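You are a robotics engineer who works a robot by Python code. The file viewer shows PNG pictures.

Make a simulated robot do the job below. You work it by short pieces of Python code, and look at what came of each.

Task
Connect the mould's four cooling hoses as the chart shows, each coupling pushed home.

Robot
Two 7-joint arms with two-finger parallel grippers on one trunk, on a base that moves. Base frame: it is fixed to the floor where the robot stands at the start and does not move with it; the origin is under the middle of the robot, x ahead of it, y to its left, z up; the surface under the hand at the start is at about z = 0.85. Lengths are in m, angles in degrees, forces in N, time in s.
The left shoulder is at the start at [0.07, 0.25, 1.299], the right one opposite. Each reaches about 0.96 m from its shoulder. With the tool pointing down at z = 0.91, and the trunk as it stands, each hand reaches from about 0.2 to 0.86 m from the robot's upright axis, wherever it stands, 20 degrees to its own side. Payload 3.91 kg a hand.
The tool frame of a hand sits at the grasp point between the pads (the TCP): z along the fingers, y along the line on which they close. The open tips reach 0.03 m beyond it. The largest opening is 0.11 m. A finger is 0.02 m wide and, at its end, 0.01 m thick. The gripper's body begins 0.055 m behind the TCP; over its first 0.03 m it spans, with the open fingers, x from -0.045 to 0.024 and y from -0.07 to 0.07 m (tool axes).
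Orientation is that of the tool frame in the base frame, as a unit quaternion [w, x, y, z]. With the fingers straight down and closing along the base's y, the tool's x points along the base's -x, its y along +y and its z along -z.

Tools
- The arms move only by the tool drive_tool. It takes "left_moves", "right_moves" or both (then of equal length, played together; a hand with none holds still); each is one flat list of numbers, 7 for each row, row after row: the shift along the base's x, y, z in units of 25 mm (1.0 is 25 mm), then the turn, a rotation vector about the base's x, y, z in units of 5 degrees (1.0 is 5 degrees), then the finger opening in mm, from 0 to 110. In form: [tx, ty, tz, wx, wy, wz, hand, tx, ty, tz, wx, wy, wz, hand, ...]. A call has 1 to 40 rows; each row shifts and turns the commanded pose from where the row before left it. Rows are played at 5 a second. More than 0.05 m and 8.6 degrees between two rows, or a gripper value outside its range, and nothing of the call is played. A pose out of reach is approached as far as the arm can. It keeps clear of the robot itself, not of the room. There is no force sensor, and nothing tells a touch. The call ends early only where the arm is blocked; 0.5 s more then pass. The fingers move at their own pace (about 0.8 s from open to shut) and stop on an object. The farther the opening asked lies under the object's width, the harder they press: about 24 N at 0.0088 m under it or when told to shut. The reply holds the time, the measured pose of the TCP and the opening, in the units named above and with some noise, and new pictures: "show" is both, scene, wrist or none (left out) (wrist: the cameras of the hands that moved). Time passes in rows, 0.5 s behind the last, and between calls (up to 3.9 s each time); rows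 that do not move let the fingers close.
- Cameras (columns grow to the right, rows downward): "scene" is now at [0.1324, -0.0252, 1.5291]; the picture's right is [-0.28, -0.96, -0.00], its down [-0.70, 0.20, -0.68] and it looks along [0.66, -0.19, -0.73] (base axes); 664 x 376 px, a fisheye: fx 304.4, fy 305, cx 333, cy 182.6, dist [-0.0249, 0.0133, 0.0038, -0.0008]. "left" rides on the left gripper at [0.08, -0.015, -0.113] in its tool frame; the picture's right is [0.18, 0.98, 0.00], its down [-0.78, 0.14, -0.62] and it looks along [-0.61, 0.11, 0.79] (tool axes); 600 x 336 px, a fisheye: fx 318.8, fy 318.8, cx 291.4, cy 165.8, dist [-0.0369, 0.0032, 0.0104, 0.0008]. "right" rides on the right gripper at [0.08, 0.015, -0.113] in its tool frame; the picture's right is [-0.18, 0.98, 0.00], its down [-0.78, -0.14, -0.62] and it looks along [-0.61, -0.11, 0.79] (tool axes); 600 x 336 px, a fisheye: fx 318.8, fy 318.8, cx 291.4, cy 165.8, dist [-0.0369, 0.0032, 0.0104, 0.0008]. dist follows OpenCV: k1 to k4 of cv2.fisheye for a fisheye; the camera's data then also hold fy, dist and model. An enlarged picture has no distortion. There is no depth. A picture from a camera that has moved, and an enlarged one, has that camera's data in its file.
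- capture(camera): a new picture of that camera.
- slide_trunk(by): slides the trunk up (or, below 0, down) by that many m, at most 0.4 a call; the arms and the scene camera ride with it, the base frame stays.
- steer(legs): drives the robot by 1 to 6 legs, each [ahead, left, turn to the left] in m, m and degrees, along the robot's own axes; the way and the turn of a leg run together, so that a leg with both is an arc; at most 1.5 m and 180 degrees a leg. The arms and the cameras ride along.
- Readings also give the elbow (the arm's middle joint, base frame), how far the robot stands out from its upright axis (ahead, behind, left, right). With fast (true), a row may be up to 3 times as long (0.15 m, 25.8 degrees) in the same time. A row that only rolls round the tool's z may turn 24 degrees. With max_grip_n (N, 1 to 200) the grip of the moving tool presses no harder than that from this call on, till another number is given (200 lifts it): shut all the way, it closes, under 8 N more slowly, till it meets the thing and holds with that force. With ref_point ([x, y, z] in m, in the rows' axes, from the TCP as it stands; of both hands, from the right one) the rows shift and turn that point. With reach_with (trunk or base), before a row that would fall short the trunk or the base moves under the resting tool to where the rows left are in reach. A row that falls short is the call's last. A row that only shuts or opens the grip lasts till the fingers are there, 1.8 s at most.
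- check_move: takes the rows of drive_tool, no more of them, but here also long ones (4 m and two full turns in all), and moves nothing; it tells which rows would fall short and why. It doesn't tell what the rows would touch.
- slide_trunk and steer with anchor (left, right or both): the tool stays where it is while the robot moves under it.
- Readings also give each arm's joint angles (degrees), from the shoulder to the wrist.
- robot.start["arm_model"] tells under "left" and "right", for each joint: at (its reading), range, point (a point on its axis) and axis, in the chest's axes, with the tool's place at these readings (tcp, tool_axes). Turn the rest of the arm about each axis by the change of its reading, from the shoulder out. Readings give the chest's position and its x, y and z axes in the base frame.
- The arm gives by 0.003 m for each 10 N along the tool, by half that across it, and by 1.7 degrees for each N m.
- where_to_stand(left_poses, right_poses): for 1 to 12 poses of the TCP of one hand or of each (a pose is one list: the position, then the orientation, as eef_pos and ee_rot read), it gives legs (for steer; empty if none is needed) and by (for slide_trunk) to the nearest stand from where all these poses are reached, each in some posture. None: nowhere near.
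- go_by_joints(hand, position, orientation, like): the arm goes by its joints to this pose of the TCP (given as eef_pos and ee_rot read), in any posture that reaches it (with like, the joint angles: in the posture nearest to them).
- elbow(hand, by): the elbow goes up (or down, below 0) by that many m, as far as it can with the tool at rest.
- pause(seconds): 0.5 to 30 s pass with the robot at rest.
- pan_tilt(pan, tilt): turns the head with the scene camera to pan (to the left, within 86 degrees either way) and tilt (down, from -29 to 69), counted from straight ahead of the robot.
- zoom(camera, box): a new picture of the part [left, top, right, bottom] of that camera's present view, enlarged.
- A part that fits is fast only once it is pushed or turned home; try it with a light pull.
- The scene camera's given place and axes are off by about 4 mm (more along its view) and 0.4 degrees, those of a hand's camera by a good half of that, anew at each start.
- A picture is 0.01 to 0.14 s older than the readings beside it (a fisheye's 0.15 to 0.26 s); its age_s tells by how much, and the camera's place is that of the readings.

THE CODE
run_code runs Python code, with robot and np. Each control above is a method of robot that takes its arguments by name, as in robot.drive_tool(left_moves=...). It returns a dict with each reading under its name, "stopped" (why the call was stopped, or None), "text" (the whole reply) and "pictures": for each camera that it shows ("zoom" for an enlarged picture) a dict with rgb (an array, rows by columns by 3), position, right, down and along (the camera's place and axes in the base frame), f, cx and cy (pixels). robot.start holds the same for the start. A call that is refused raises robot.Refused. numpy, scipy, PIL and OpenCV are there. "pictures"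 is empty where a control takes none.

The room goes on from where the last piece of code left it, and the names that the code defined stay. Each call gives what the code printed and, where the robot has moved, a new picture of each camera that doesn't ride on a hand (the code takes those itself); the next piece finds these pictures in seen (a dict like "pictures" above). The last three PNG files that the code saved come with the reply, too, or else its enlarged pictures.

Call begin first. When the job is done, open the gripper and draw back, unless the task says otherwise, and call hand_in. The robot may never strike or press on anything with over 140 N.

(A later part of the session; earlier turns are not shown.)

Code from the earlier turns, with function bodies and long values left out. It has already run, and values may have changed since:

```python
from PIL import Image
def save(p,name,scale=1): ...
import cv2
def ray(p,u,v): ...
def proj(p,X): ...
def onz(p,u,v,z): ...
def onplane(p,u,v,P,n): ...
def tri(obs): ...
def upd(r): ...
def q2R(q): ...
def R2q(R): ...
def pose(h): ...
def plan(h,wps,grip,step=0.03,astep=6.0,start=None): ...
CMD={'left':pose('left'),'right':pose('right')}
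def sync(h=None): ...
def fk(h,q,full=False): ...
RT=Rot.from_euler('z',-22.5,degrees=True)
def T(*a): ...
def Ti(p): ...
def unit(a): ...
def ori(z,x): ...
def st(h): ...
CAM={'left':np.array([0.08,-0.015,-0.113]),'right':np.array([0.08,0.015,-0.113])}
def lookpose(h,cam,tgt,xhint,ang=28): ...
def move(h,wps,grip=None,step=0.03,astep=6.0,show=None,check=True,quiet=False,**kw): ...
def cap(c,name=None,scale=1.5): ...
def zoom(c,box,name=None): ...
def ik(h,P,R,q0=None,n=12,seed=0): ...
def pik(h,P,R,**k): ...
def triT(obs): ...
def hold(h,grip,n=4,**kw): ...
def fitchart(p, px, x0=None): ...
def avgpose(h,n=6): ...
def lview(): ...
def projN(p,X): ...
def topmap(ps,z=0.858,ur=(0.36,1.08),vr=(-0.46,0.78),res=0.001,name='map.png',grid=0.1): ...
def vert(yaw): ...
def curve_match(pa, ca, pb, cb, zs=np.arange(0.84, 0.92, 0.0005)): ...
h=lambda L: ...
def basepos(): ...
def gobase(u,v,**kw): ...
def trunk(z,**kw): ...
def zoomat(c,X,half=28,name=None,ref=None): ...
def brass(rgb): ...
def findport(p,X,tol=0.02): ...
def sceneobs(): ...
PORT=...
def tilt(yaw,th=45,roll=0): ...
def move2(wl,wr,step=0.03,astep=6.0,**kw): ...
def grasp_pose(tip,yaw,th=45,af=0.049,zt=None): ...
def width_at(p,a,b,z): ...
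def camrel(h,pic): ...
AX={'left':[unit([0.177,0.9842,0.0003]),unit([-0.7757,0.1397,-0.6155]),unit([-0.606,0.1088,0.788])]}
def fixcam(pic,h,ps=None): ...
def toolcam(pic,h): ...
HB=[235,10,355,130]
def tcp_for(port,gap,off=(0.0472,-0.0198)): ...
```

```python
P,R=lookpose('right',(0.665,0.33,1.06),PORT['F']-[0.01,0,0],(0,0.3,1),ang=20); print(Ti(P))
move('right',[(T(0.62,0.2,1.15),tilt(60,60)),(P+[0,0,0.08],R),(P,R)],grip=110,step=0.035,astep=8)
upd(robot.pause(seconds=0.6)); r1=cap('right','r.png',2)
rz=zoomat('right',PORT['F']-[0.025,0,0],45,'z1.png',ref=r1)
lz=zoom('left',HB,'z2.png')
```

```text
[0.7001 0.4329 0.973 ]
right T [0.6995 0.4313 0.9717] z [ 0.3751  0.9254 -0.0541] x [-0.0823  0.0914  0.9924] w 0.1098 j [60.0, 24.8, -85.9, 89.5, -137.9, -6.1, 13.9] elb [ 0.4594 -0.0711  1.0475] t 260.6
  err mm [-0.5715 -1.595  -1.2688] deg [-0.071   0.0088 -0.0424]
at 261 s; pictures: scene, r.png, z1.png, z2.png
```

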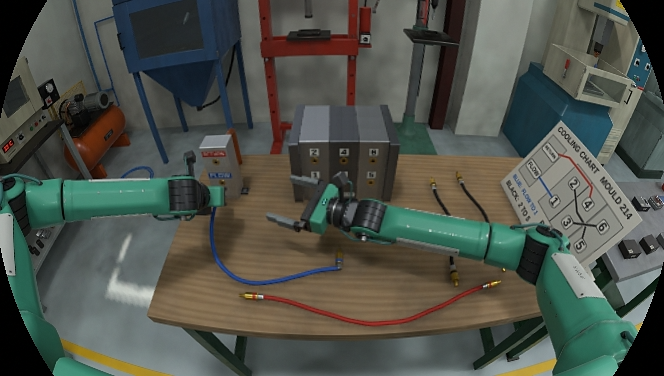

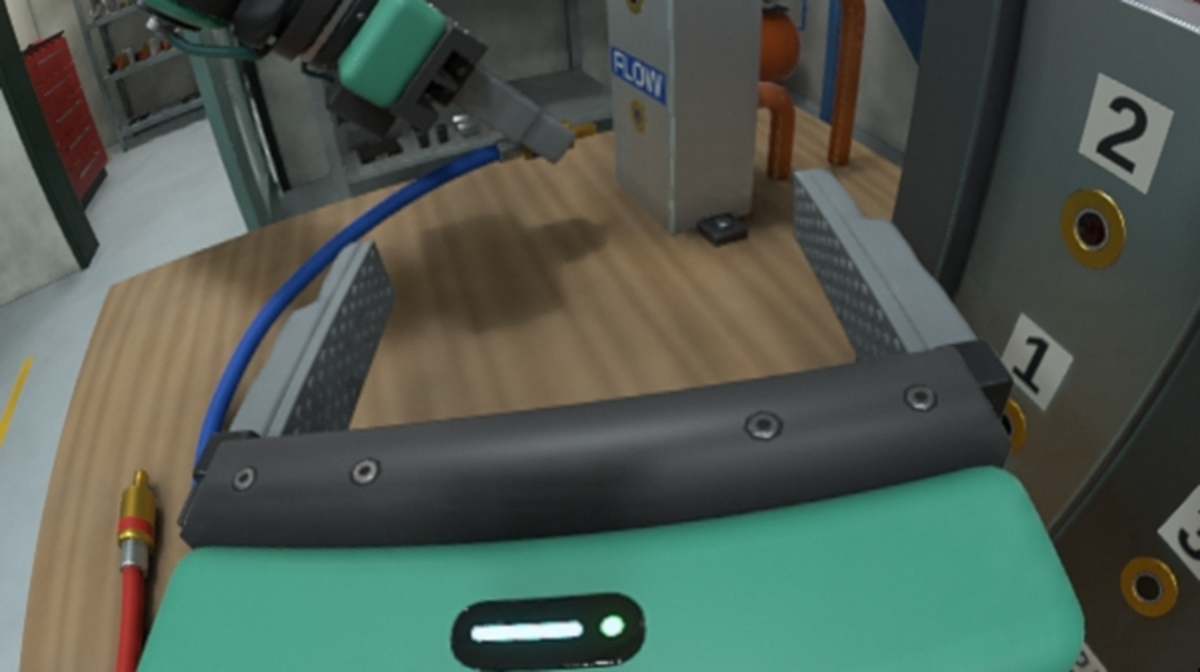

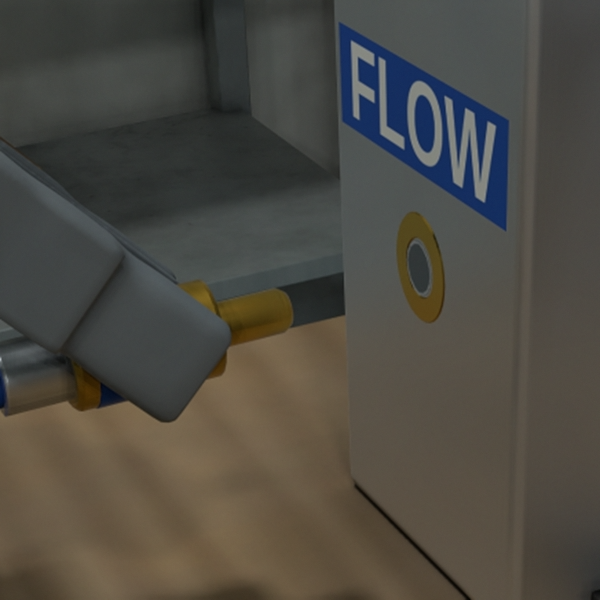

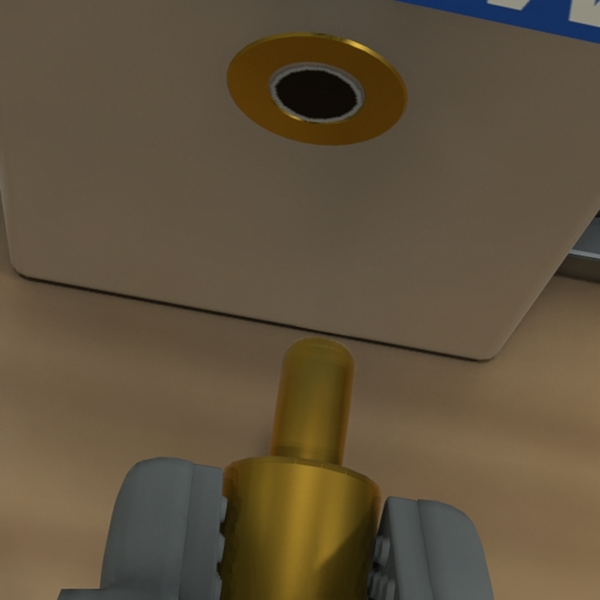

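```python
def axis_dir(pa,la,pb,lb):
    ns=[]
    for p,l in((pa,la),(pb,lb)):
        ns.append(unit(np.cross(ray(p,*l[0])[1],ray(p,*l[1])[1])))
    d=Ti(unit(np.cross(*ns))); d=d*np.sign(d[0]); return d,'yaw',round(np.degrees(np.arctan2(d[1],d[0])),2),'pitch up',round(np.degrees(np.arcsin(d[2])),2)
def rel(pl,pr,portl,portr,tipl,tipr):
    A,e=tri([(pl,*portl),(pr,*portr)]); B,f=tri([(pl,*tipl),(pr,*tipr)])
    print('port',Ti(A),np.round(e[0]*2000,1),'tip',Ti(B),np.round(f[0]*2000,1),'port-tip mm',Ti(A-B)*1000); return Ti(A-B)
L=fixcam(lz,'left'); Rr=fixcam(rz,'right')
d=rel(L,Rr,(317,91),(421,267),(320,346),(287,309))
print(axis_dir(L,[(319,360),(301,500)],Rr,[(287,309),(3,380)]))
print('tip in tool',CMD['left'][1].inv().apply(tri([(L,320,346),(Rr,287,309)])[0]-CMD['left'][0]))
```

```text
port [0.8195 0.6478 0.9188] 1.7 tip [0.7891 0.6434 0.9184] 0.8 port-tip mm [30.3599  4.3577  0.4432]
(array([0.9999, 0.0018, 0.0158]), 'yaw', np.float64(0.1), 'pitch up', np.float64(0.9))
tip in tool [0.02   0.0001 0.0427]
at 261 s; pictures: none, as the robot has not moved
```

```python
def nudge(h,d,step=0.005,**kw): return move(h,[(CMD[h][0]+T(np.array(d)/1000.),None)],step=step,check=False,**kw)
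def pair(h,port,name='m.png',half=30,hb=None):
    o='right' if h=='left' else 'left'
    upd(robot.pause(seconds=0.6))
    a=zoom(h,hb or HBs[h]); b=zoomat(o,PORT[port]-[0.012,0,0],half)
    Image.fromarray(np.hstack([a['rgb'],b['rgb']])).save(name)
    return fixcam(a,h),fixcam(b,o)
HBs={'left':[245,25,345,125],'right':[240,25,340,125]}
nudge('left',[24,4.4,0.4])
A,B=pair('left','F')
```

```text
left T [0.769  0.6453 0.9349] z [ 0.7053  0.0007 -0.7089] x [0.7089 0.0048 0.7053] w 0.0165 j [93.9, 51.4, -120.3, 100.5, -145.0, 42.8, 82.9] elb [0.4004 0.8814 1.2405] t 263.3
  err mm [ 0.1901 -2.5997  0.1   ] deg [-0.1668  0.1494  0.2245]
at 264 s; pictures: scene, m.png
```

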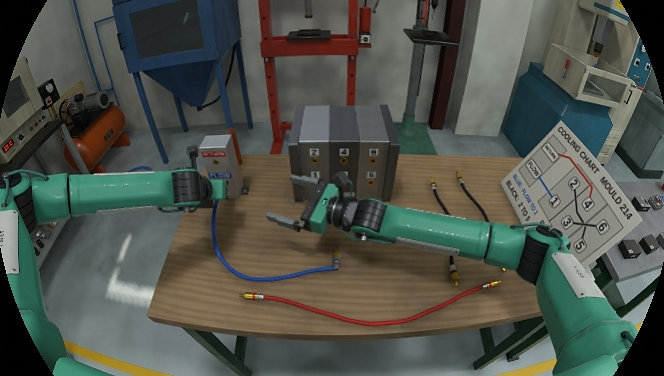

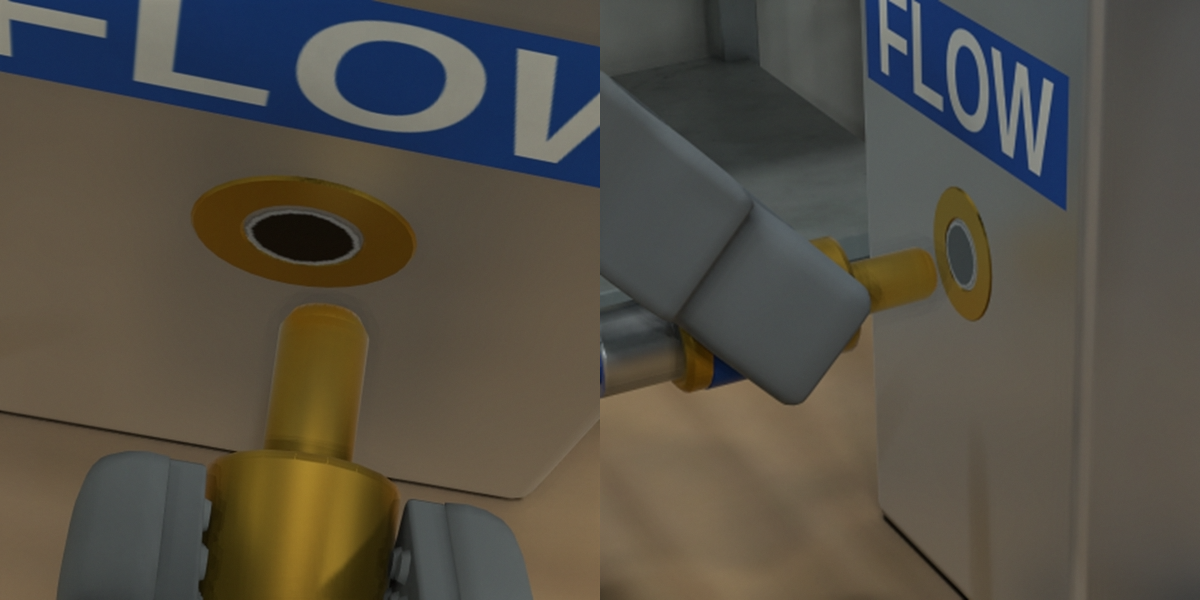

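```python
def fixcam(pic,h,ps=None):
    P,Q=ps if ps is not None else pose(h); o=dict(pic)
    o['position']=P+Q.apply(CAM[h])
    for k,a in zip(('right','down','along'),AX[h]): o[k]=Q.apply(a)
    return o
A=fixcam(A,'left'); B=fixcam(B,'right')
d=rel(A,B,(303,234),(362,253),(325,314),(332,270))
nudge('left',[0,d[1]*1000,d[2]*1000])
A,B=pair('left','F')
```

```text
port [0.8216 0.6484 0.9162] 1.7 tip [0.8144 0.6452 0.9159] 1.2 port-tip mm [7.1386 3.2363 0.2826]
left T [0.7697 0.651  0.9359] z [ 0.7053  0.0007 -0.7089] x [0.7089 0.0048 0.7053] w 0.0165 j [94.1, 51.9, -120.3, 100.5, -144.6, 42.5, 82.3] elb [0.3982 0.884  1.2438] t 264.4
  err mm [ 0.8636 -0.1451  0.8174] deg [-0.1668  0.1494  0.2245]
at 265 s; pictures: scene, m.png
```

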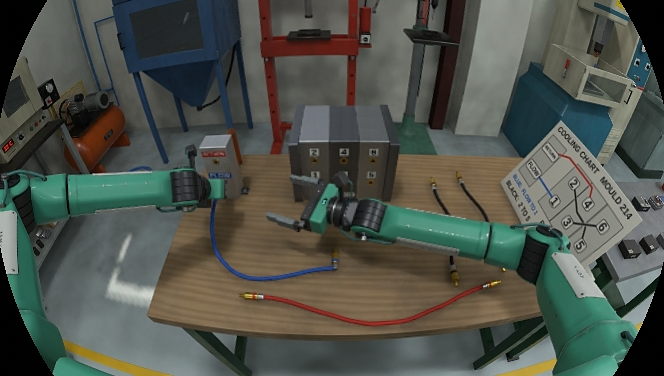

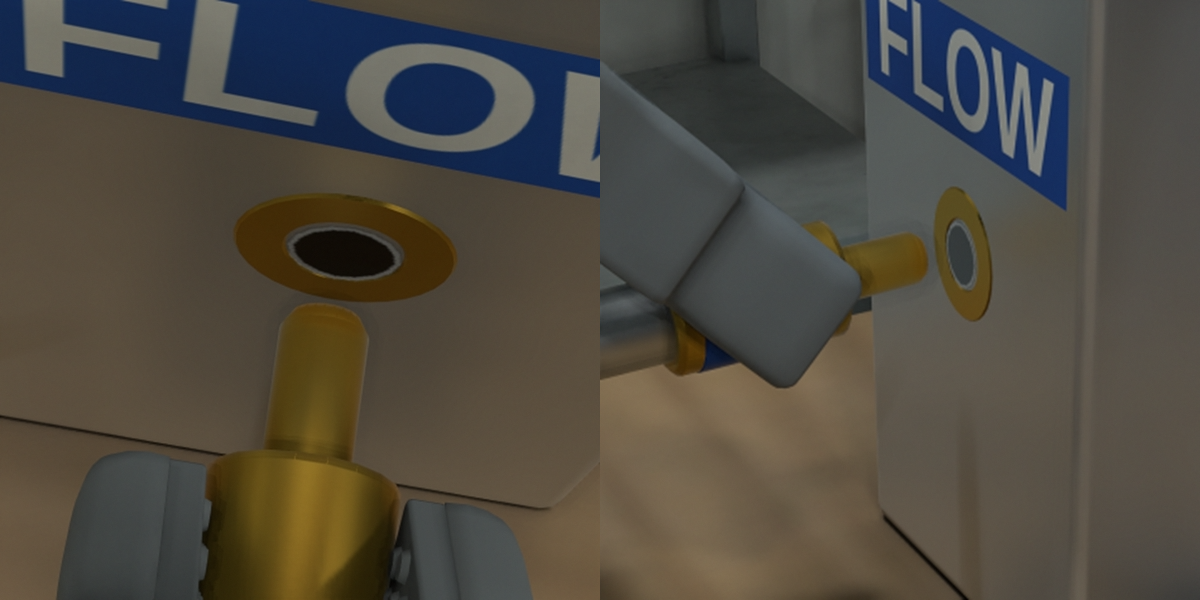

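```python
d=rel(A,B,(345,250),(362,253),(325,314),(322,255))
nudge('left',[3,d[1]*1000,d[2]*1000],step=0.002)
A,B=pair('left','F','m1.png')
nudge('left',[7,0,0],step=0.002)
A,B=pair('left','F','m2.png')
```

```text
port [0.8221 0.6495 0.9157] 1.8 tip [0.8153 0.6506 0.9163] 1.3 port-tip mm [ 6.8065 -1.1103 -0.6032]
left T [0.7722 0.6499 0.9322] z [ 0.7047  0.0043 -0.7095] x [0.7094 0.0033 0.7047] w 0.0165 j [93.8, 51.3, -120.2, 99.7, -144.5, 42.3, 82.2] elb [0.402 0.88  1.242] t 265.8
  err mm [ 0.3843 -0.1554 -2.2795] deg [0.0409 0.1908 0.3106]
left T [0.78   0.65   0.9337] z [ 0.7047  0.0043 -0.7095] x [0.7094 0.0033 0.7047] w 0.0165 j [93.7, 50.8, -120.0, 98.5, -143.7, 41.8, 81.6] elb [0.4028 0.8768 1.2405] t 267.5
  err mm [ 1.2384 -0.0411 -0.7795] deg [0.0409 0.1908 0.3106]
at 268 s; pictures: scene, m1.png, m2.png
```

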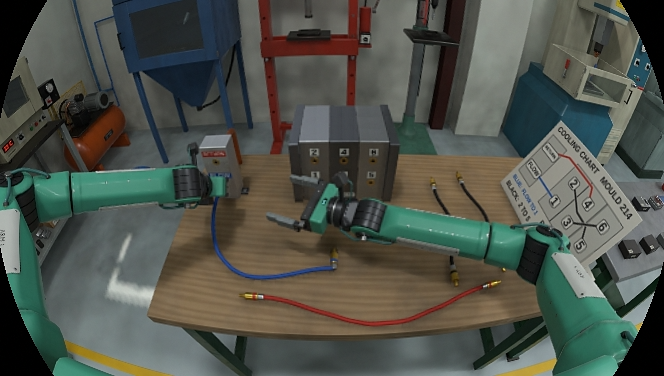

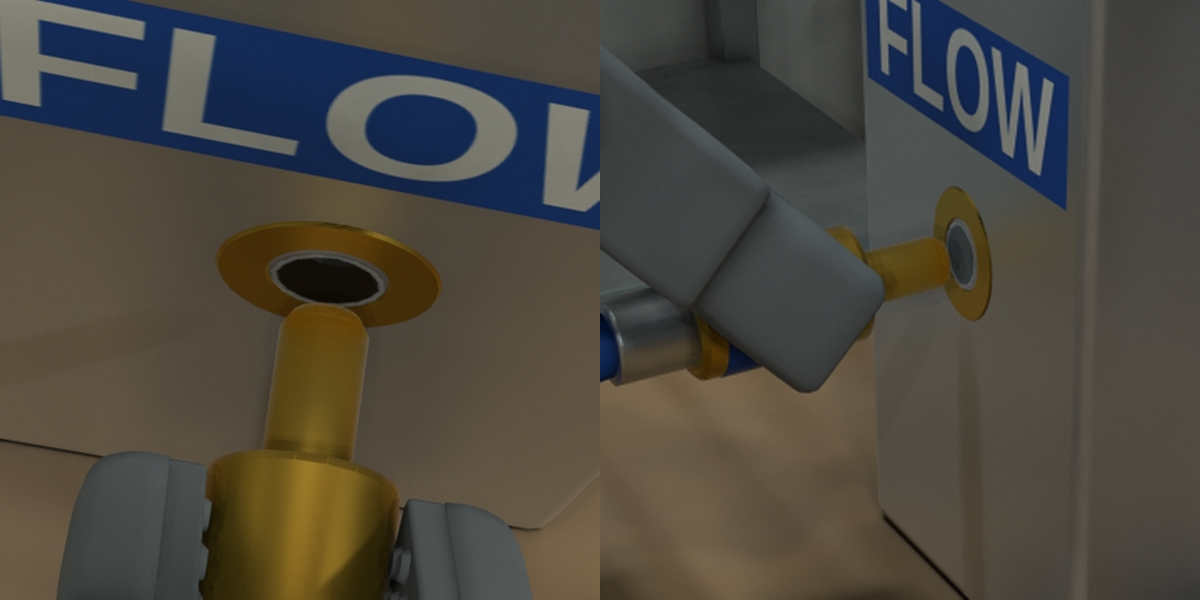

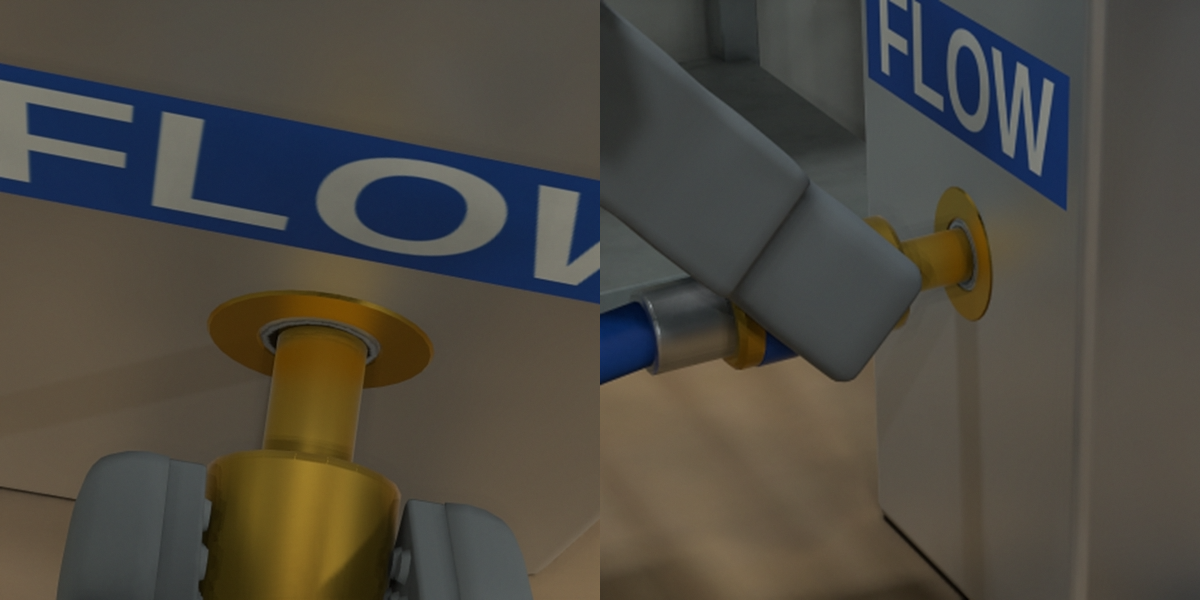

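```python
nudge('left',[8,0,0],step=0.002)
A,B=pair('left','F','m1.png')
nudge('left',[6,0,0],step=0.002)
A,B=pair('left','F','m2.png')
```

```text
left T [0.7851 0.6492 0.9335] z [ 0.7018  0.0012 -0.7124] x [0.7124 0.0029 0.7018] w 0.0165 j [95.2, 49.7, -121.5, 97.2, -141.9, 40.7, 81.1] elb [0.4095 0.8738 1.2457] t 269.3
  err mm [-1.6633 -0.8518 -0.9795] deg [-0.0698  0.4292  0.1672]
left T [0.7875 0.6497 0.9343] z [ 0.7004  0.0001 -0.7138] x [0.7138 0.0013 0.7004] w 0.0165 j [95.0, 49.3, -121.5, 96.4, -141.1, 40.4, 80.4] elb [0.4099 0.8728 1.2411] t 270.8
  err mm [-5.2929 -0.3029 -0.1795] deg [-0.0475  0.5417  0.0548]
at 271 s; pictures: scene, m1.png, m2.png
```

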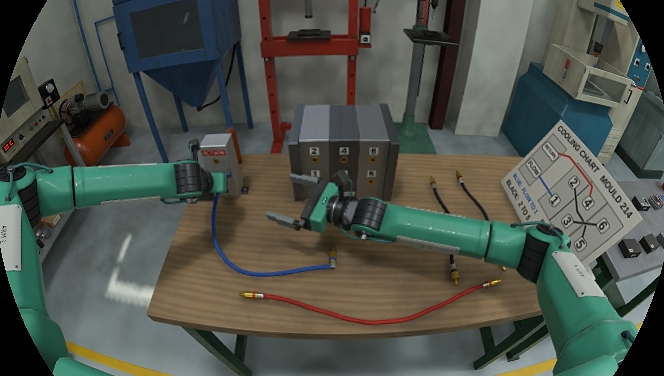

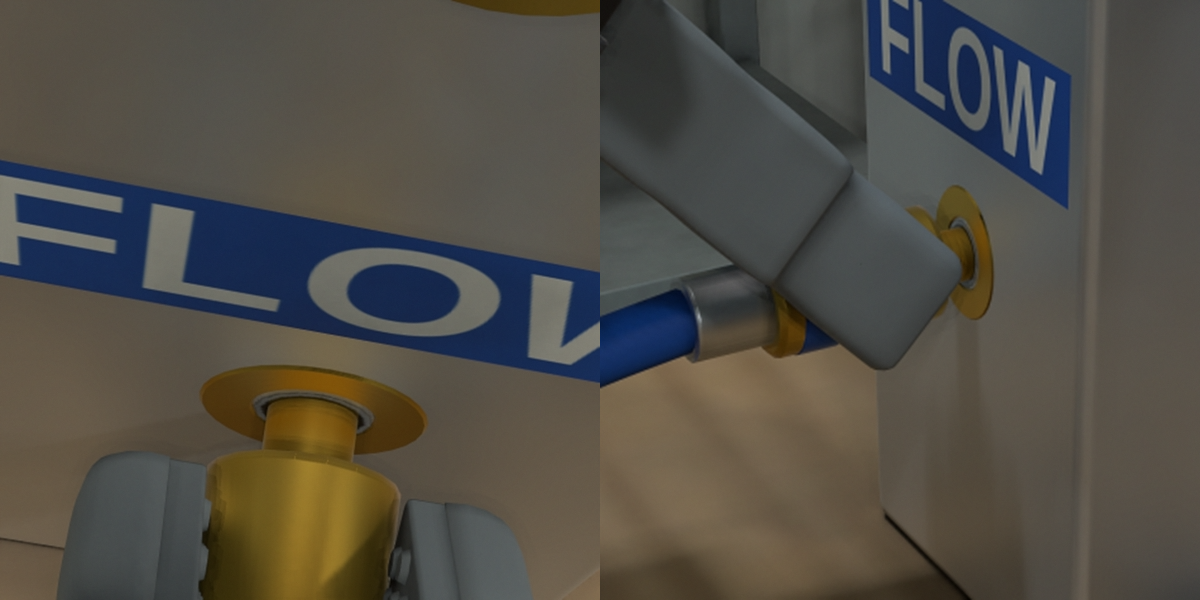

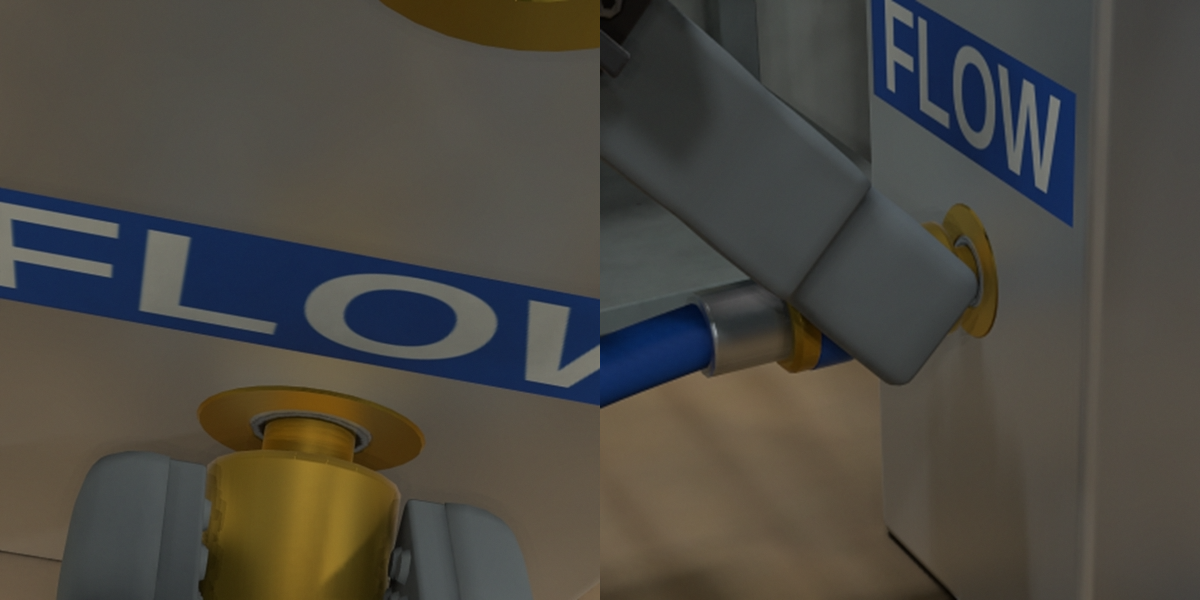

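```python
nudge('left',[4,0,0],step=0.001)
A,B=pair('left','F','m1.png')
```

```text
left T [0.789 0.65  0.934] z [ 0.6942 -0.0003 -0.7198] x [0.7197 0.0044 0.6942] w 0.0165 j [95.2, 48.9, -121.5, 95.9, -140.1, 40.4, 79.8] elb [0.4172 0.8696 1.2443] t 272.3
  err mm [-7.7923 -0.006  -0.4795] deg [-0.1902  1.0344  0.1657]
at 273 s; pictures: scene, m1.png
```

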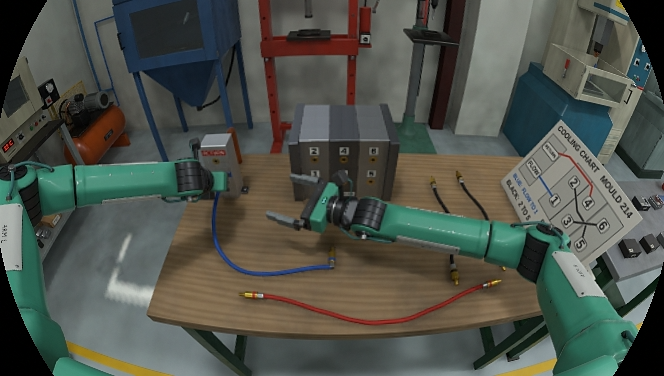

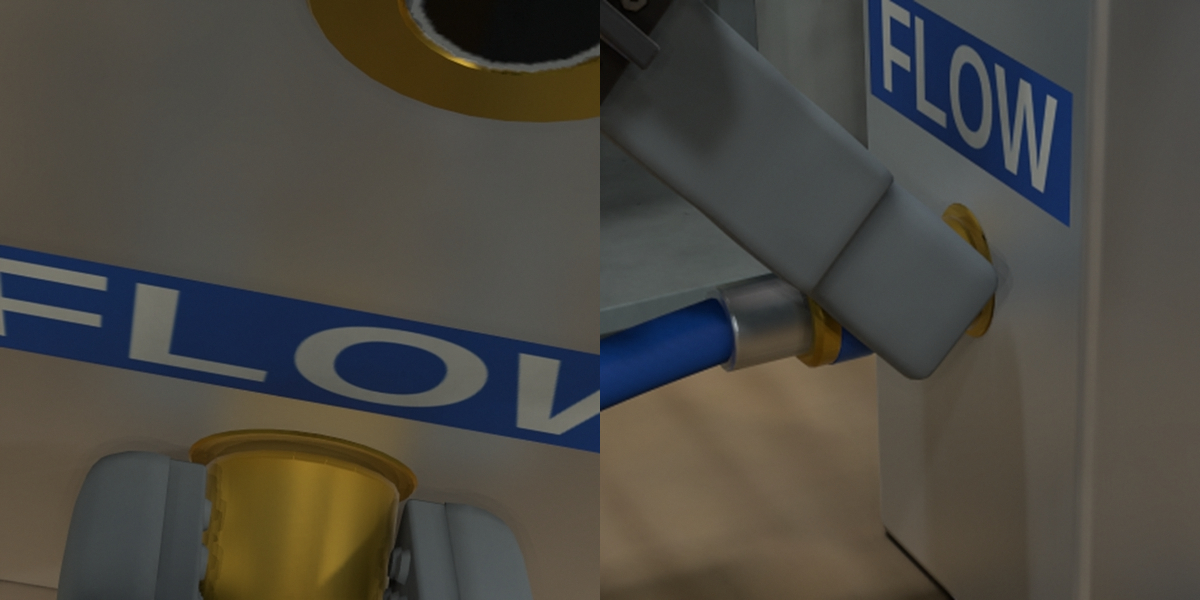

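```python
nudge('left',[-11,0,0],step=0.002)
A,B=pair('left','F','m1.png')
nudge('left',[4,0,0],step=0.002)
hold('left',45,4)
A,B=pair('left','F','m2.png')
```

```text
left T [0.7911 0.6494 0.9334] z [ 0.7095  0.0042 -0.7047] x [0.7047 0.0051 0.7095] w 0.0165 j [94.4, 49.6, -120.5, 96.9, -143.0, 41.2, 81.6] elb [0.4089 0.8705 1.2427] t 274.3
  err mm [ 5.3141 -0.6489 -1.0795] deg [-0.0355 -0.193   0.3764]
left T [0.7911 0.6494 0.9335] z [ 0.7082  0.0039 -0.706 ] x [0.706  0.0052 0.7082] w 0.0165 j [94.3, 49.4, -120.5, 96.5, -142.6, 41.0, 81.3] elb [0.4088 0.8682 1.2391] t 275.6
  err mm [ 1.3141 -0.6489 -0.9795] deg [-0.0561 -0.0892  0.368 ]
left T [0.7895 0.6487 0.9326] z [ 0.7082  0.0039 -0.706 ] x [0.706  0.0052 0.7082] w 0.0456 j [94.3, 49.5, -120.5, 96.8, -142.7, 41.1, 81.4] elb [0.411  0.8755 1.2418] t 277.0
at 278 s; pictures: scene, m1.png, m2.png
```

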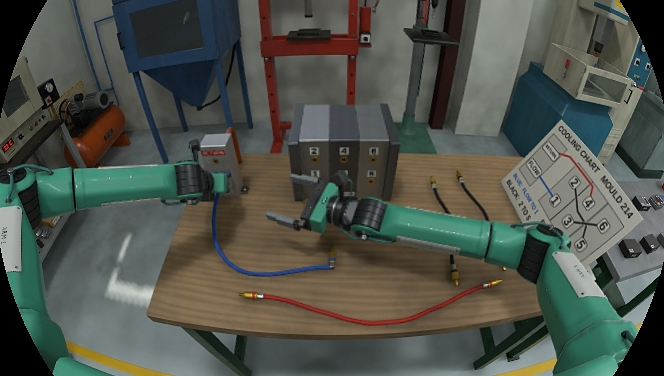

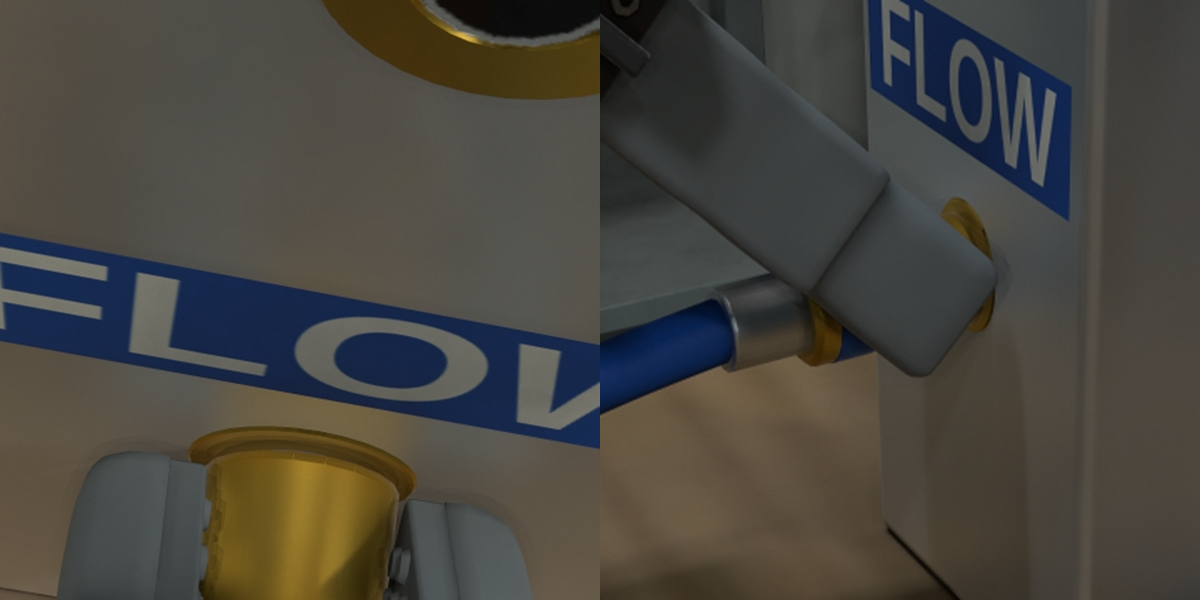

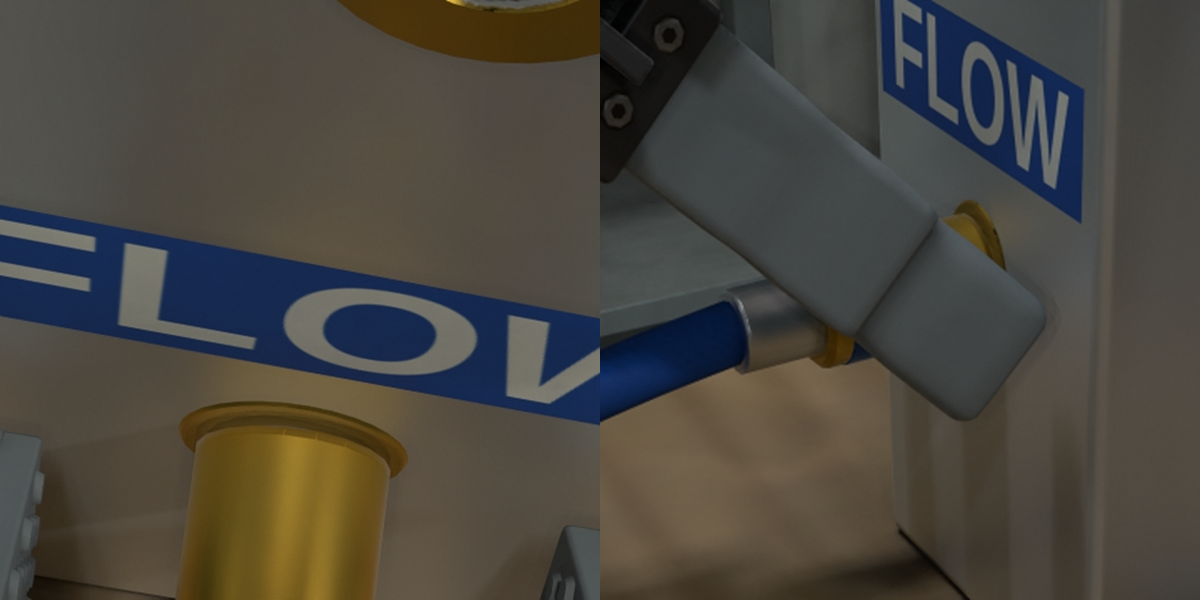

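```python
def retreat(h,d=0.05,up=0.06):
    P,R=CMD[h]; p1=P-R.apply([0,0,d]); return move(h,[(p1,None),(p1+[0,0,up],None)],step=0.015)
retreat('left')
upd(robot.pause(seconds=0.5)); zoomat('right',PORT['F']-[0.02,0,0],30,'z0.png')
def viewpose(port,du=-0.15,dv=-0.30,z=1.06): return lookpose('right',(0.817+du,PORT[port][1]+dv,z),PORT[port]-[0.01,0,0],(0,0.3,1),ang=20)
move('right',[viewpose('1')],step=0.03)
upd(robot.pause(seconds=0.5))
zs=zoomat('scene',(0.6,0.34,0.86),25,'z1.png')
```

```text
left T [0.7539 0.6475 1.0303] z [ 0.7081  0.0031 -0.7061] x [0.7061 0.0034 0.7081] w 0.0456 j [104.6, 55.6, -120.2, 107.6, -134.2, 48.1, 75.3] elb [0.3716 0.9002 1.2874] t 279.6
  err mm [-0.5423 -2.5326  0.4652] deg [-0.0131 -0.0806  0.2641]
right T [0.7024 0.177  0.9697] z [ 0.3854  0.9205 -0.0642] x [-0.0778  0.1018  0.9918] w 0.1098 j [75.6, 51.4, -108.4, 93.9, -143.5, -31.4, 28.7] elb [ 0.3883 -0.2234  1.1652] t 283.1
  err mm [-0.384   0.6249 -1.7745] deg [ 0.161   0.0355 -0.1179]
at 284 s; pictures: scene, z0.png, z1.png
```

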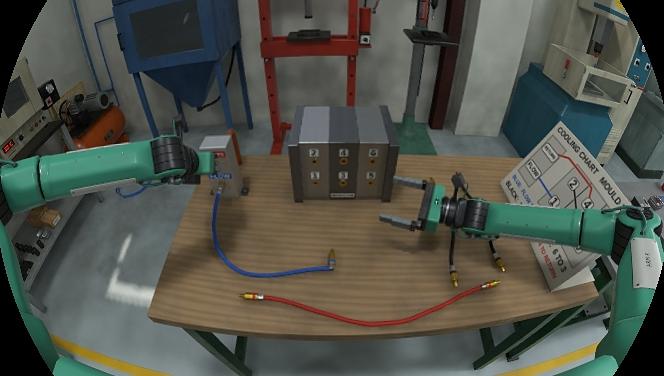

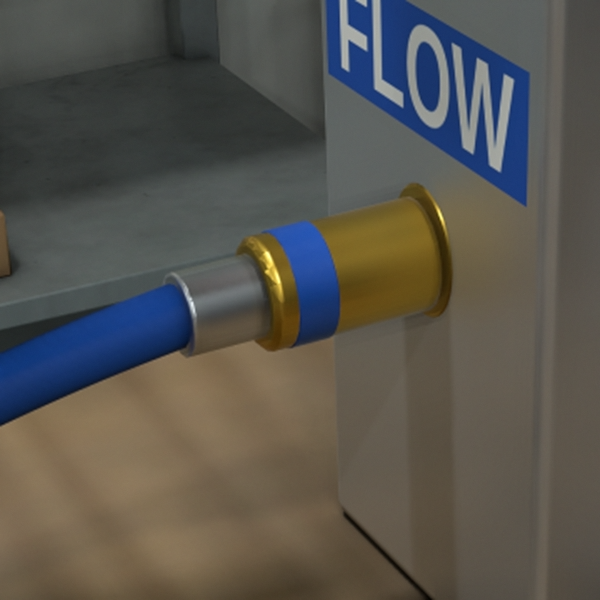

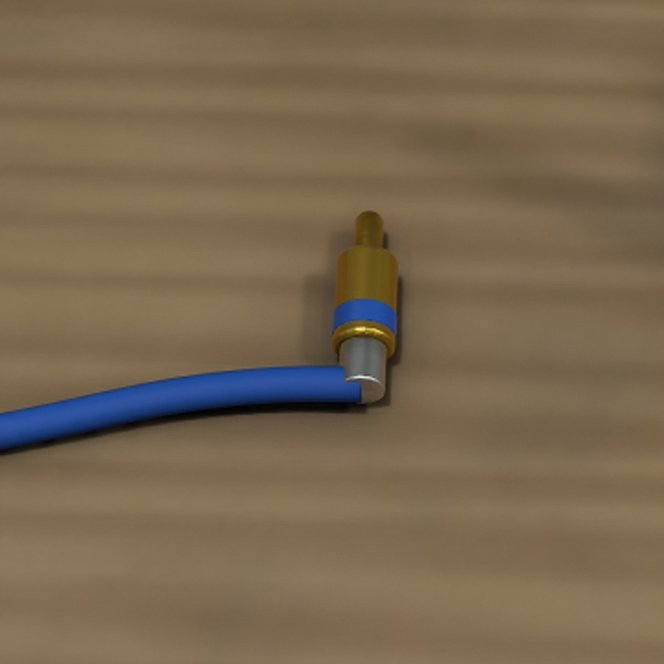

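```python
def meas_cpl(pic,guess_tip,guess_yaw,z=0.8595,name='c.png',rng=0.045):
    """rectify on the plane z, fit a coupling template to the brass mask; returns tip, yaw"""
    res=0.0002; a=np.array([np.cos(np.radians(guess_yaw)),np.sin(np.radians(guess_yaw))]); c=np.array(guess_tip[:2])-a*0.025
    us=np.arange(c[0]+rng,c[0]-rng,-res); vs=np.arange(c[1]+rng,c[1]-rng,-res); V,U=np.meshgrid(vs,us)
    X=RT.apply(np.stack([U,V,np.full_like(U,z)],-1).reshape(-1,3)).reshape(U.shape+(3,))
    x,y=projN(pic,X); im=cv2.remap(np.ascontiguousarray(pic['rgb']),x.astype(np.float32),y.astype(np.float32),cv2.INTER_LINEAR)
    hsv=cv2.cvtColor(im,cv2.COLOR_RGB2HSV).astype(int)
    m=((hsv[...,0]>=14)&(hsv[...,0]<=32)&(hsv[...,1]>160)&(hsv[...,2]>25)).astype(np.float32)
    mb=cv2.GaussianBlur(m,(0,0),2)
    s,t=np.meshgrid(np.arange(-0.034,0.006,0.0005),np.arange(-0.0135,0.01351,0.0005))
    inside=((s<-0.0005)&(s>=-0.017)&(abs(t)<0.0043))|((s<-0.017)&(abs(t)<0.0093)); w=np.where(inside,1.,-1.)
    def score(p):
        ca,sa=np.cos(np.radians(p[2])),np.sin(np.radians(p[2])); uu=p[0]+s*ca-t*sa; vv=p[1]+s*sa+t*ca
        return -(cv2.remap(mb,((vs[0]-vv)/res).astype(np.float32),((us[0]-uu)/res).astype(np.float32),cv2.INTER_LINEAR)*w).sum()
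    from scipy.optimize import minimize
    cand=sorted([(score((guess_tip[0]+du,guess_tip[1]+dv,guess_yaw+dy)),guess_tip[0]+du,guess_tip[1]+dv,guess_yaw+dy) for du in np.arange(-.015,.0151,.003) for dv in np.arange(-.015,.0151,.003) for dy in(-16,-8,0,8,16)])[0]
    r=minimize(lambda q:score((q[0]/1000,q[1]/1000,q[2])),[cand[1]*1000,cand[2]*1000,cand[3]],method='Nelder-Mead',options=dict(initial_simplex=np.array([cand[1]*1000,cand[2]*1000,cand[3]])+np.vstack([np.zeros(3),np.diag([2,2,4.])])))
    tip=np.array([r.x[0]/1000,r.x[1]/1000,z]); yw=r.x[2]; ca,sa=np.cos(np.radians(yw)),np.sin(np.radians(yw))
    ol=[(0,.0043),(-.017,.0043),(-.017,.0093),(-.047,.0093),(-.047,.0068),(-.061,.0068)]; ol=ol+[(a_,-b_) for a_,b_ in ol[::-1]]
    pts=np.array([[(vs[0]-(tip[1]+a_*sa+b_*ca))/res,(us[0]-(tip[0]+a_*ca-b_*sa))/res] for a_,b_ in ol])
    cv2.polylines(im,[np.round(pts).astype(np.int32)],True,(0,255,0),1); Image.fromarray(im).save(name)
    print('coupling tip',tip,'yaw',round(yw,1),'fill',round(-r.fun/inside.sum(),2)); return tip,yw
def hover(h,tip,yw,dz=0.035,via=(),grip=40,step=0.03,astep=8):
    gp,gR=grasp_pose(tip,yw)
    a=np.array([np.cos(np.radians(yw)),np.sin(np.radians(yw)),0])
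    r=move(h,list(via)+[(T(gp+[0,0,dz+0.04]-a*0.015),gR),(T(gp+[0,0,dz]-a*0.015),gR)],grip=grip,step=step,astep=astep)
    if r is None: return None
    return look_cpl(h,tip,yw)
def look_cpl(h,tip,yw):
    a=np.array([np.cos(np.radians(yw)),np.sin(np.radians(yw)),0])
    upd(robot.pause(seconds=0.6)); z=fixcam(zoomat(h,np.array([tip[0],tip[1],0.86])-a*0.025,75),h)
    return meas_cpl(z,tip,yw)
tip=Ti(onz(zs,369,213,0.8595)); rear=Ti(onz(zs,362,390,0.8595)); d=tip-rear; yw=np.degrees(np.arctan2(d[1],d[0])); print(tip,yw)
tip,yw=hover('left',tip,yw,via=[(T(0.66,0.5,1.03),None)])
```

```text
[0.6393 0.3298 0.8595] -1.94300028168044
left T [0.5765 0.3324 0.9138] z [ 0.7055 -0.0153 -0.7086] x [ 0.7082 -0.0238  0.7056] w 0.0404 j [86.2, 15.0, -117.2, 118.7, -150.8, 85.2, 117.1] elb [0.5284 0.666  1.1989] t 287.7
  err mm [ 1.1138  0.4242 -0.7   ] deg [0.3411 0.1102 0.3586]
coupling tip [0.6442 0.3347 0.8595] yaw -2.1 fill 0.92
at 288 s; pictures: scene, c.png
```

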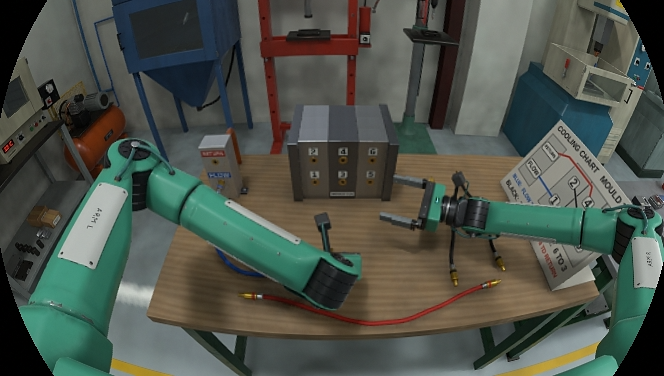

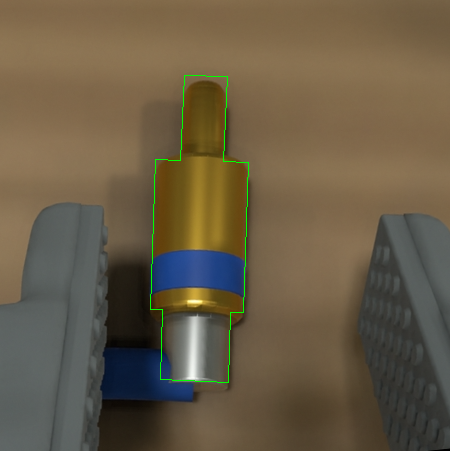

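```python
def grab(h,tip,yw,af=0.051,grip=40):
    gp,gR=grasp_pose(tip,yw,af=af)
    move(h,[(T(gp+[0,0,0.012]),gR),(T(gp),gR)],grip=grip,step=0.008,quiet=True)
    tip2,yw2=look_cpl(h,tip,yw)
    p=Ti(pose(h)[0]); g2,_=grasp_pose(tip2,yw,af=af+0.0005); d=(g2-p)*1000; print('residual mm',d)
    d[2]=np.clip(d[2],-1,2)*0.5
    if np.linalg.norm(d[:2])>1.3: nudge(h,np.clip(d,-6,6),quiet=True)
    hold(h,0,5); upd(robot.pause(seconds=0.5))
    return zoom(h,HBs[h],'g.png')
g0=grab('left',tip,yw)
```

```text
coupling tip [0.6435 0.3341 0.8595] yaw -2.0 fill 0.93
residual mm [-0.0444 -0.7219 -0.3   ]
left T [0.592  0.3368 0.88  ] z [ 0.7037 -0.0266 -0.71  ] x [ 0.7096 -0.0234  0.7042] w 0.0167 j [83.2, 15.7, -118.9, 114.4, -154.4, 81.3, 116.3] elb [0.5221 0.6732 1.1772] t 291.9
at 292 s; pictures: scene, c.png, g.png
```

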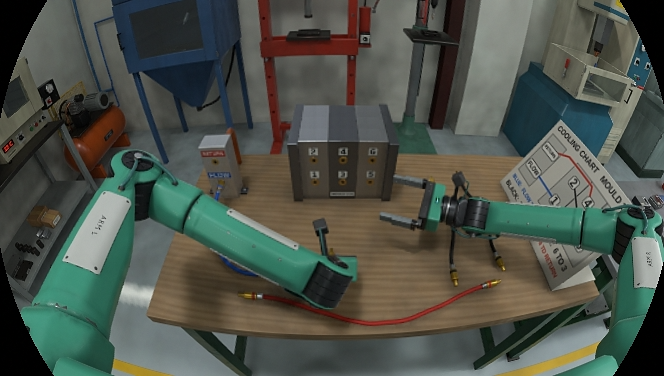

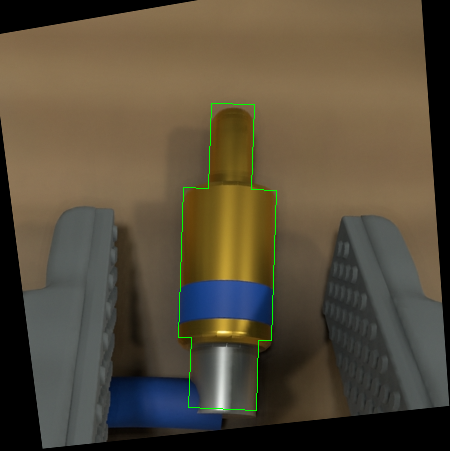

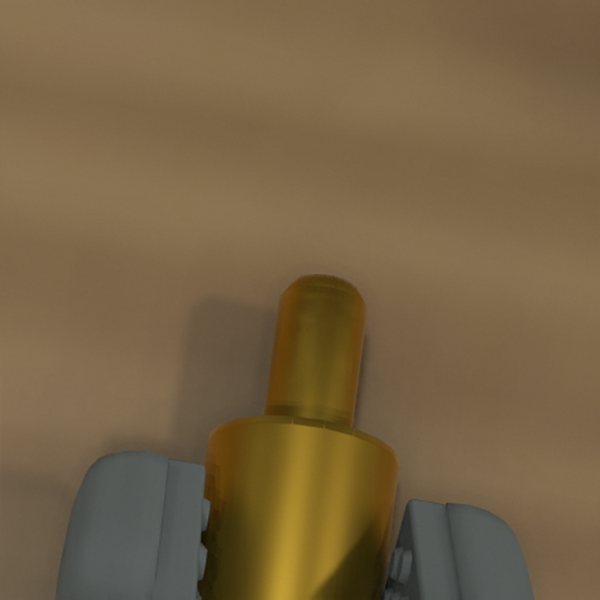

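```python
DP=np.array([0.003,0.005,0.0])
move('left',[(CMD['left'][0]+[0,0,0.05],None),(T(tcp_for('1',0.03,(0.05,-0.0198))+DP),tilt(0))],step=0.015)
move('left',[(T(tcp_for('1',0.009,(0.05,-0.0198))+DP),None)],step=0.005)
A,B=pair('left','1')
```

```text
left T [0.7386 0.3781 0.9345] z [ 0.7053 -0.0026 -0.7089] x [0.7089 0.002  0.7053] w 0.0167 j [89.6, 21.1, -114.8, 99.0, -144.4, 65.2, 101.1] elb [0.5175 0.7065 1.2264] t 296.0
  err mm [-1.3842 -1.8598 -0.1   ] deg [-0.1846  0.1458 -0.0262]
left T [0.7602 0.3801 0.9342] z [ 0.7042 -0.0055 -0.71  ] x [0.71   0.001  0.7042] w 0.0167 j [89.2, 20.5, -114.2, 95.2, -143.4, 62.9, 98.6] elb [0.5171 0.7007 1.2274] t 297.3
  err mm [-0.7725  0.0566 -0.4   ] deg [-0.266   0.2376 -0.1815]
at 298 s; pictures: scene, m.png
```

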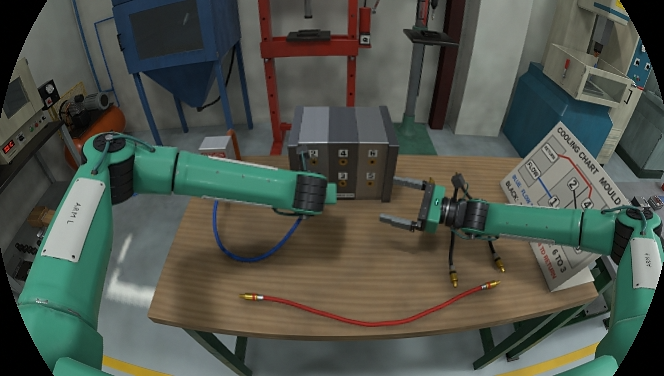

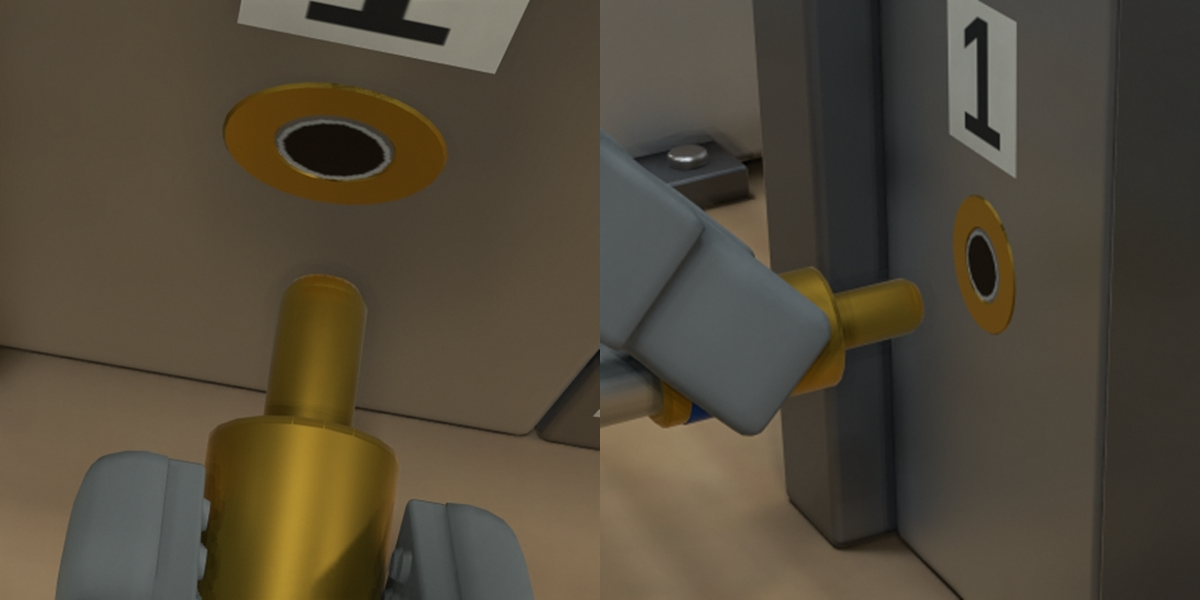

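```python
d=rel(A,B,(335,146),(383,264),(323,286),(317,302))
print(axis_dir(A,[(322,300),(298,560)],B,[(317,302),(50,385)]))
nudge('left',[d[0]*1000-3,d[1]*1000,d[2]*1000],step=0.002)
A,B=pair('left','1')
```

```text
port [0.8214 0.3811 0.9158] 2.9 tip [0.8091 0.3801 0.9125] 2.1 port-tip mm [12.3341  1.0037  3.2531]
(array([0.9984, 0.0395, 0.0409]), 'yaw', np.float64(2.27), 'pitch up', np.float64(2.34))
left T [0.7713 0.3808 0.9368] z [ 0.7042 -0.0055 -0.71  ] x [0.71   0.001  0.7042] w 0.0167 j [89.4, 20.4, -113.8, 93.5, -142.5, 61.9, 97.2] elb [0.5147 0.7005 1.2262] t 299.2
  err mm [ 0.9335 -0.1625 -1.0531] deg [-0.266   0.2376 -0.1815]
at 300 s; pictures: scene, m.png
```

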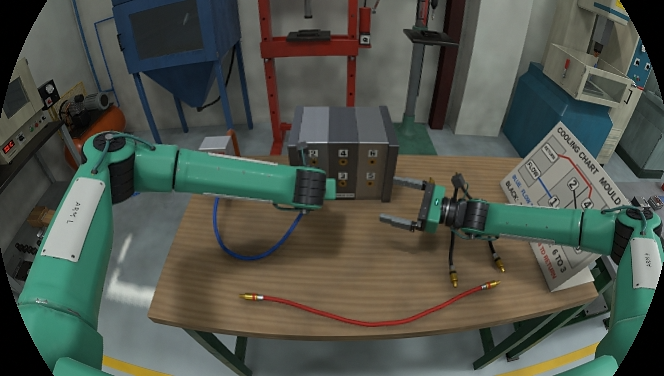

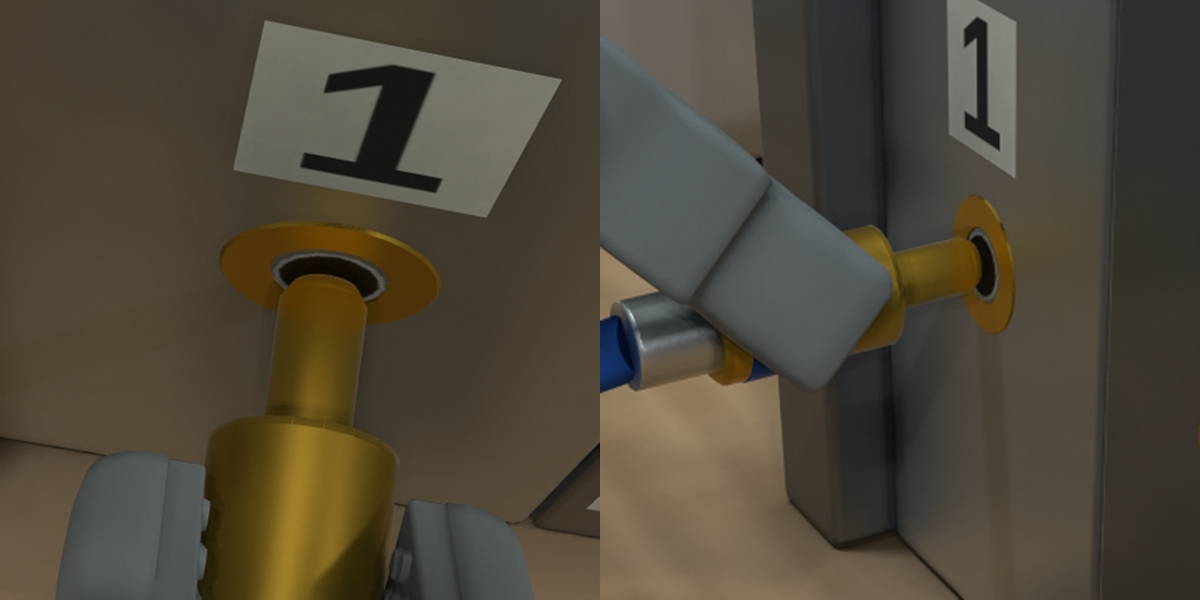

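```python
nudge('left',[2,-0.5,-0.7],step=0.002,quiet=True)
nudge('left',[7,0,0],step=0.002)
A,B=pair('left','1','m1.png')
if abs(Ti(pose('left')[0]-CMD['left'][0])[0])<0.004:
    nudge('left',[15,0,0],step=0.0015)
    A,B=pair('left','1','m2.png')
```

```text
left T [0.7775 0.3804 0.9373] z [ 0.6998 -0.0065 -0.7144] x [0.7144 0.0018 0.6998] w 0.0167 j [89.2, 20.0, -113.6, 91.9, -141.5, 61.0, 95.9] elb [0.5179 0.7005 1.2263] t 301.5
  err mm [-1.8212 -0.1064  0.1469] deg [-0.3366  0.5921 -0.1866]
left T [0.7897 0.379  0.9374] z [ 0.7001  0.0019 -0.714 ] x [0.714  0.0005 0.7001] w 0.0166 j [90.3, 18.9, -114.3, 89.5, -139.4, 59.8, 94.8] elb [0.5227 0.6928 1.227 ] t 304.5
  err mm [-4.6779 -1.4625  0.2469] deg [0.0564 0.5624 0.0979]
at 305 s; pictures: scene, m1.png, m2.png
```

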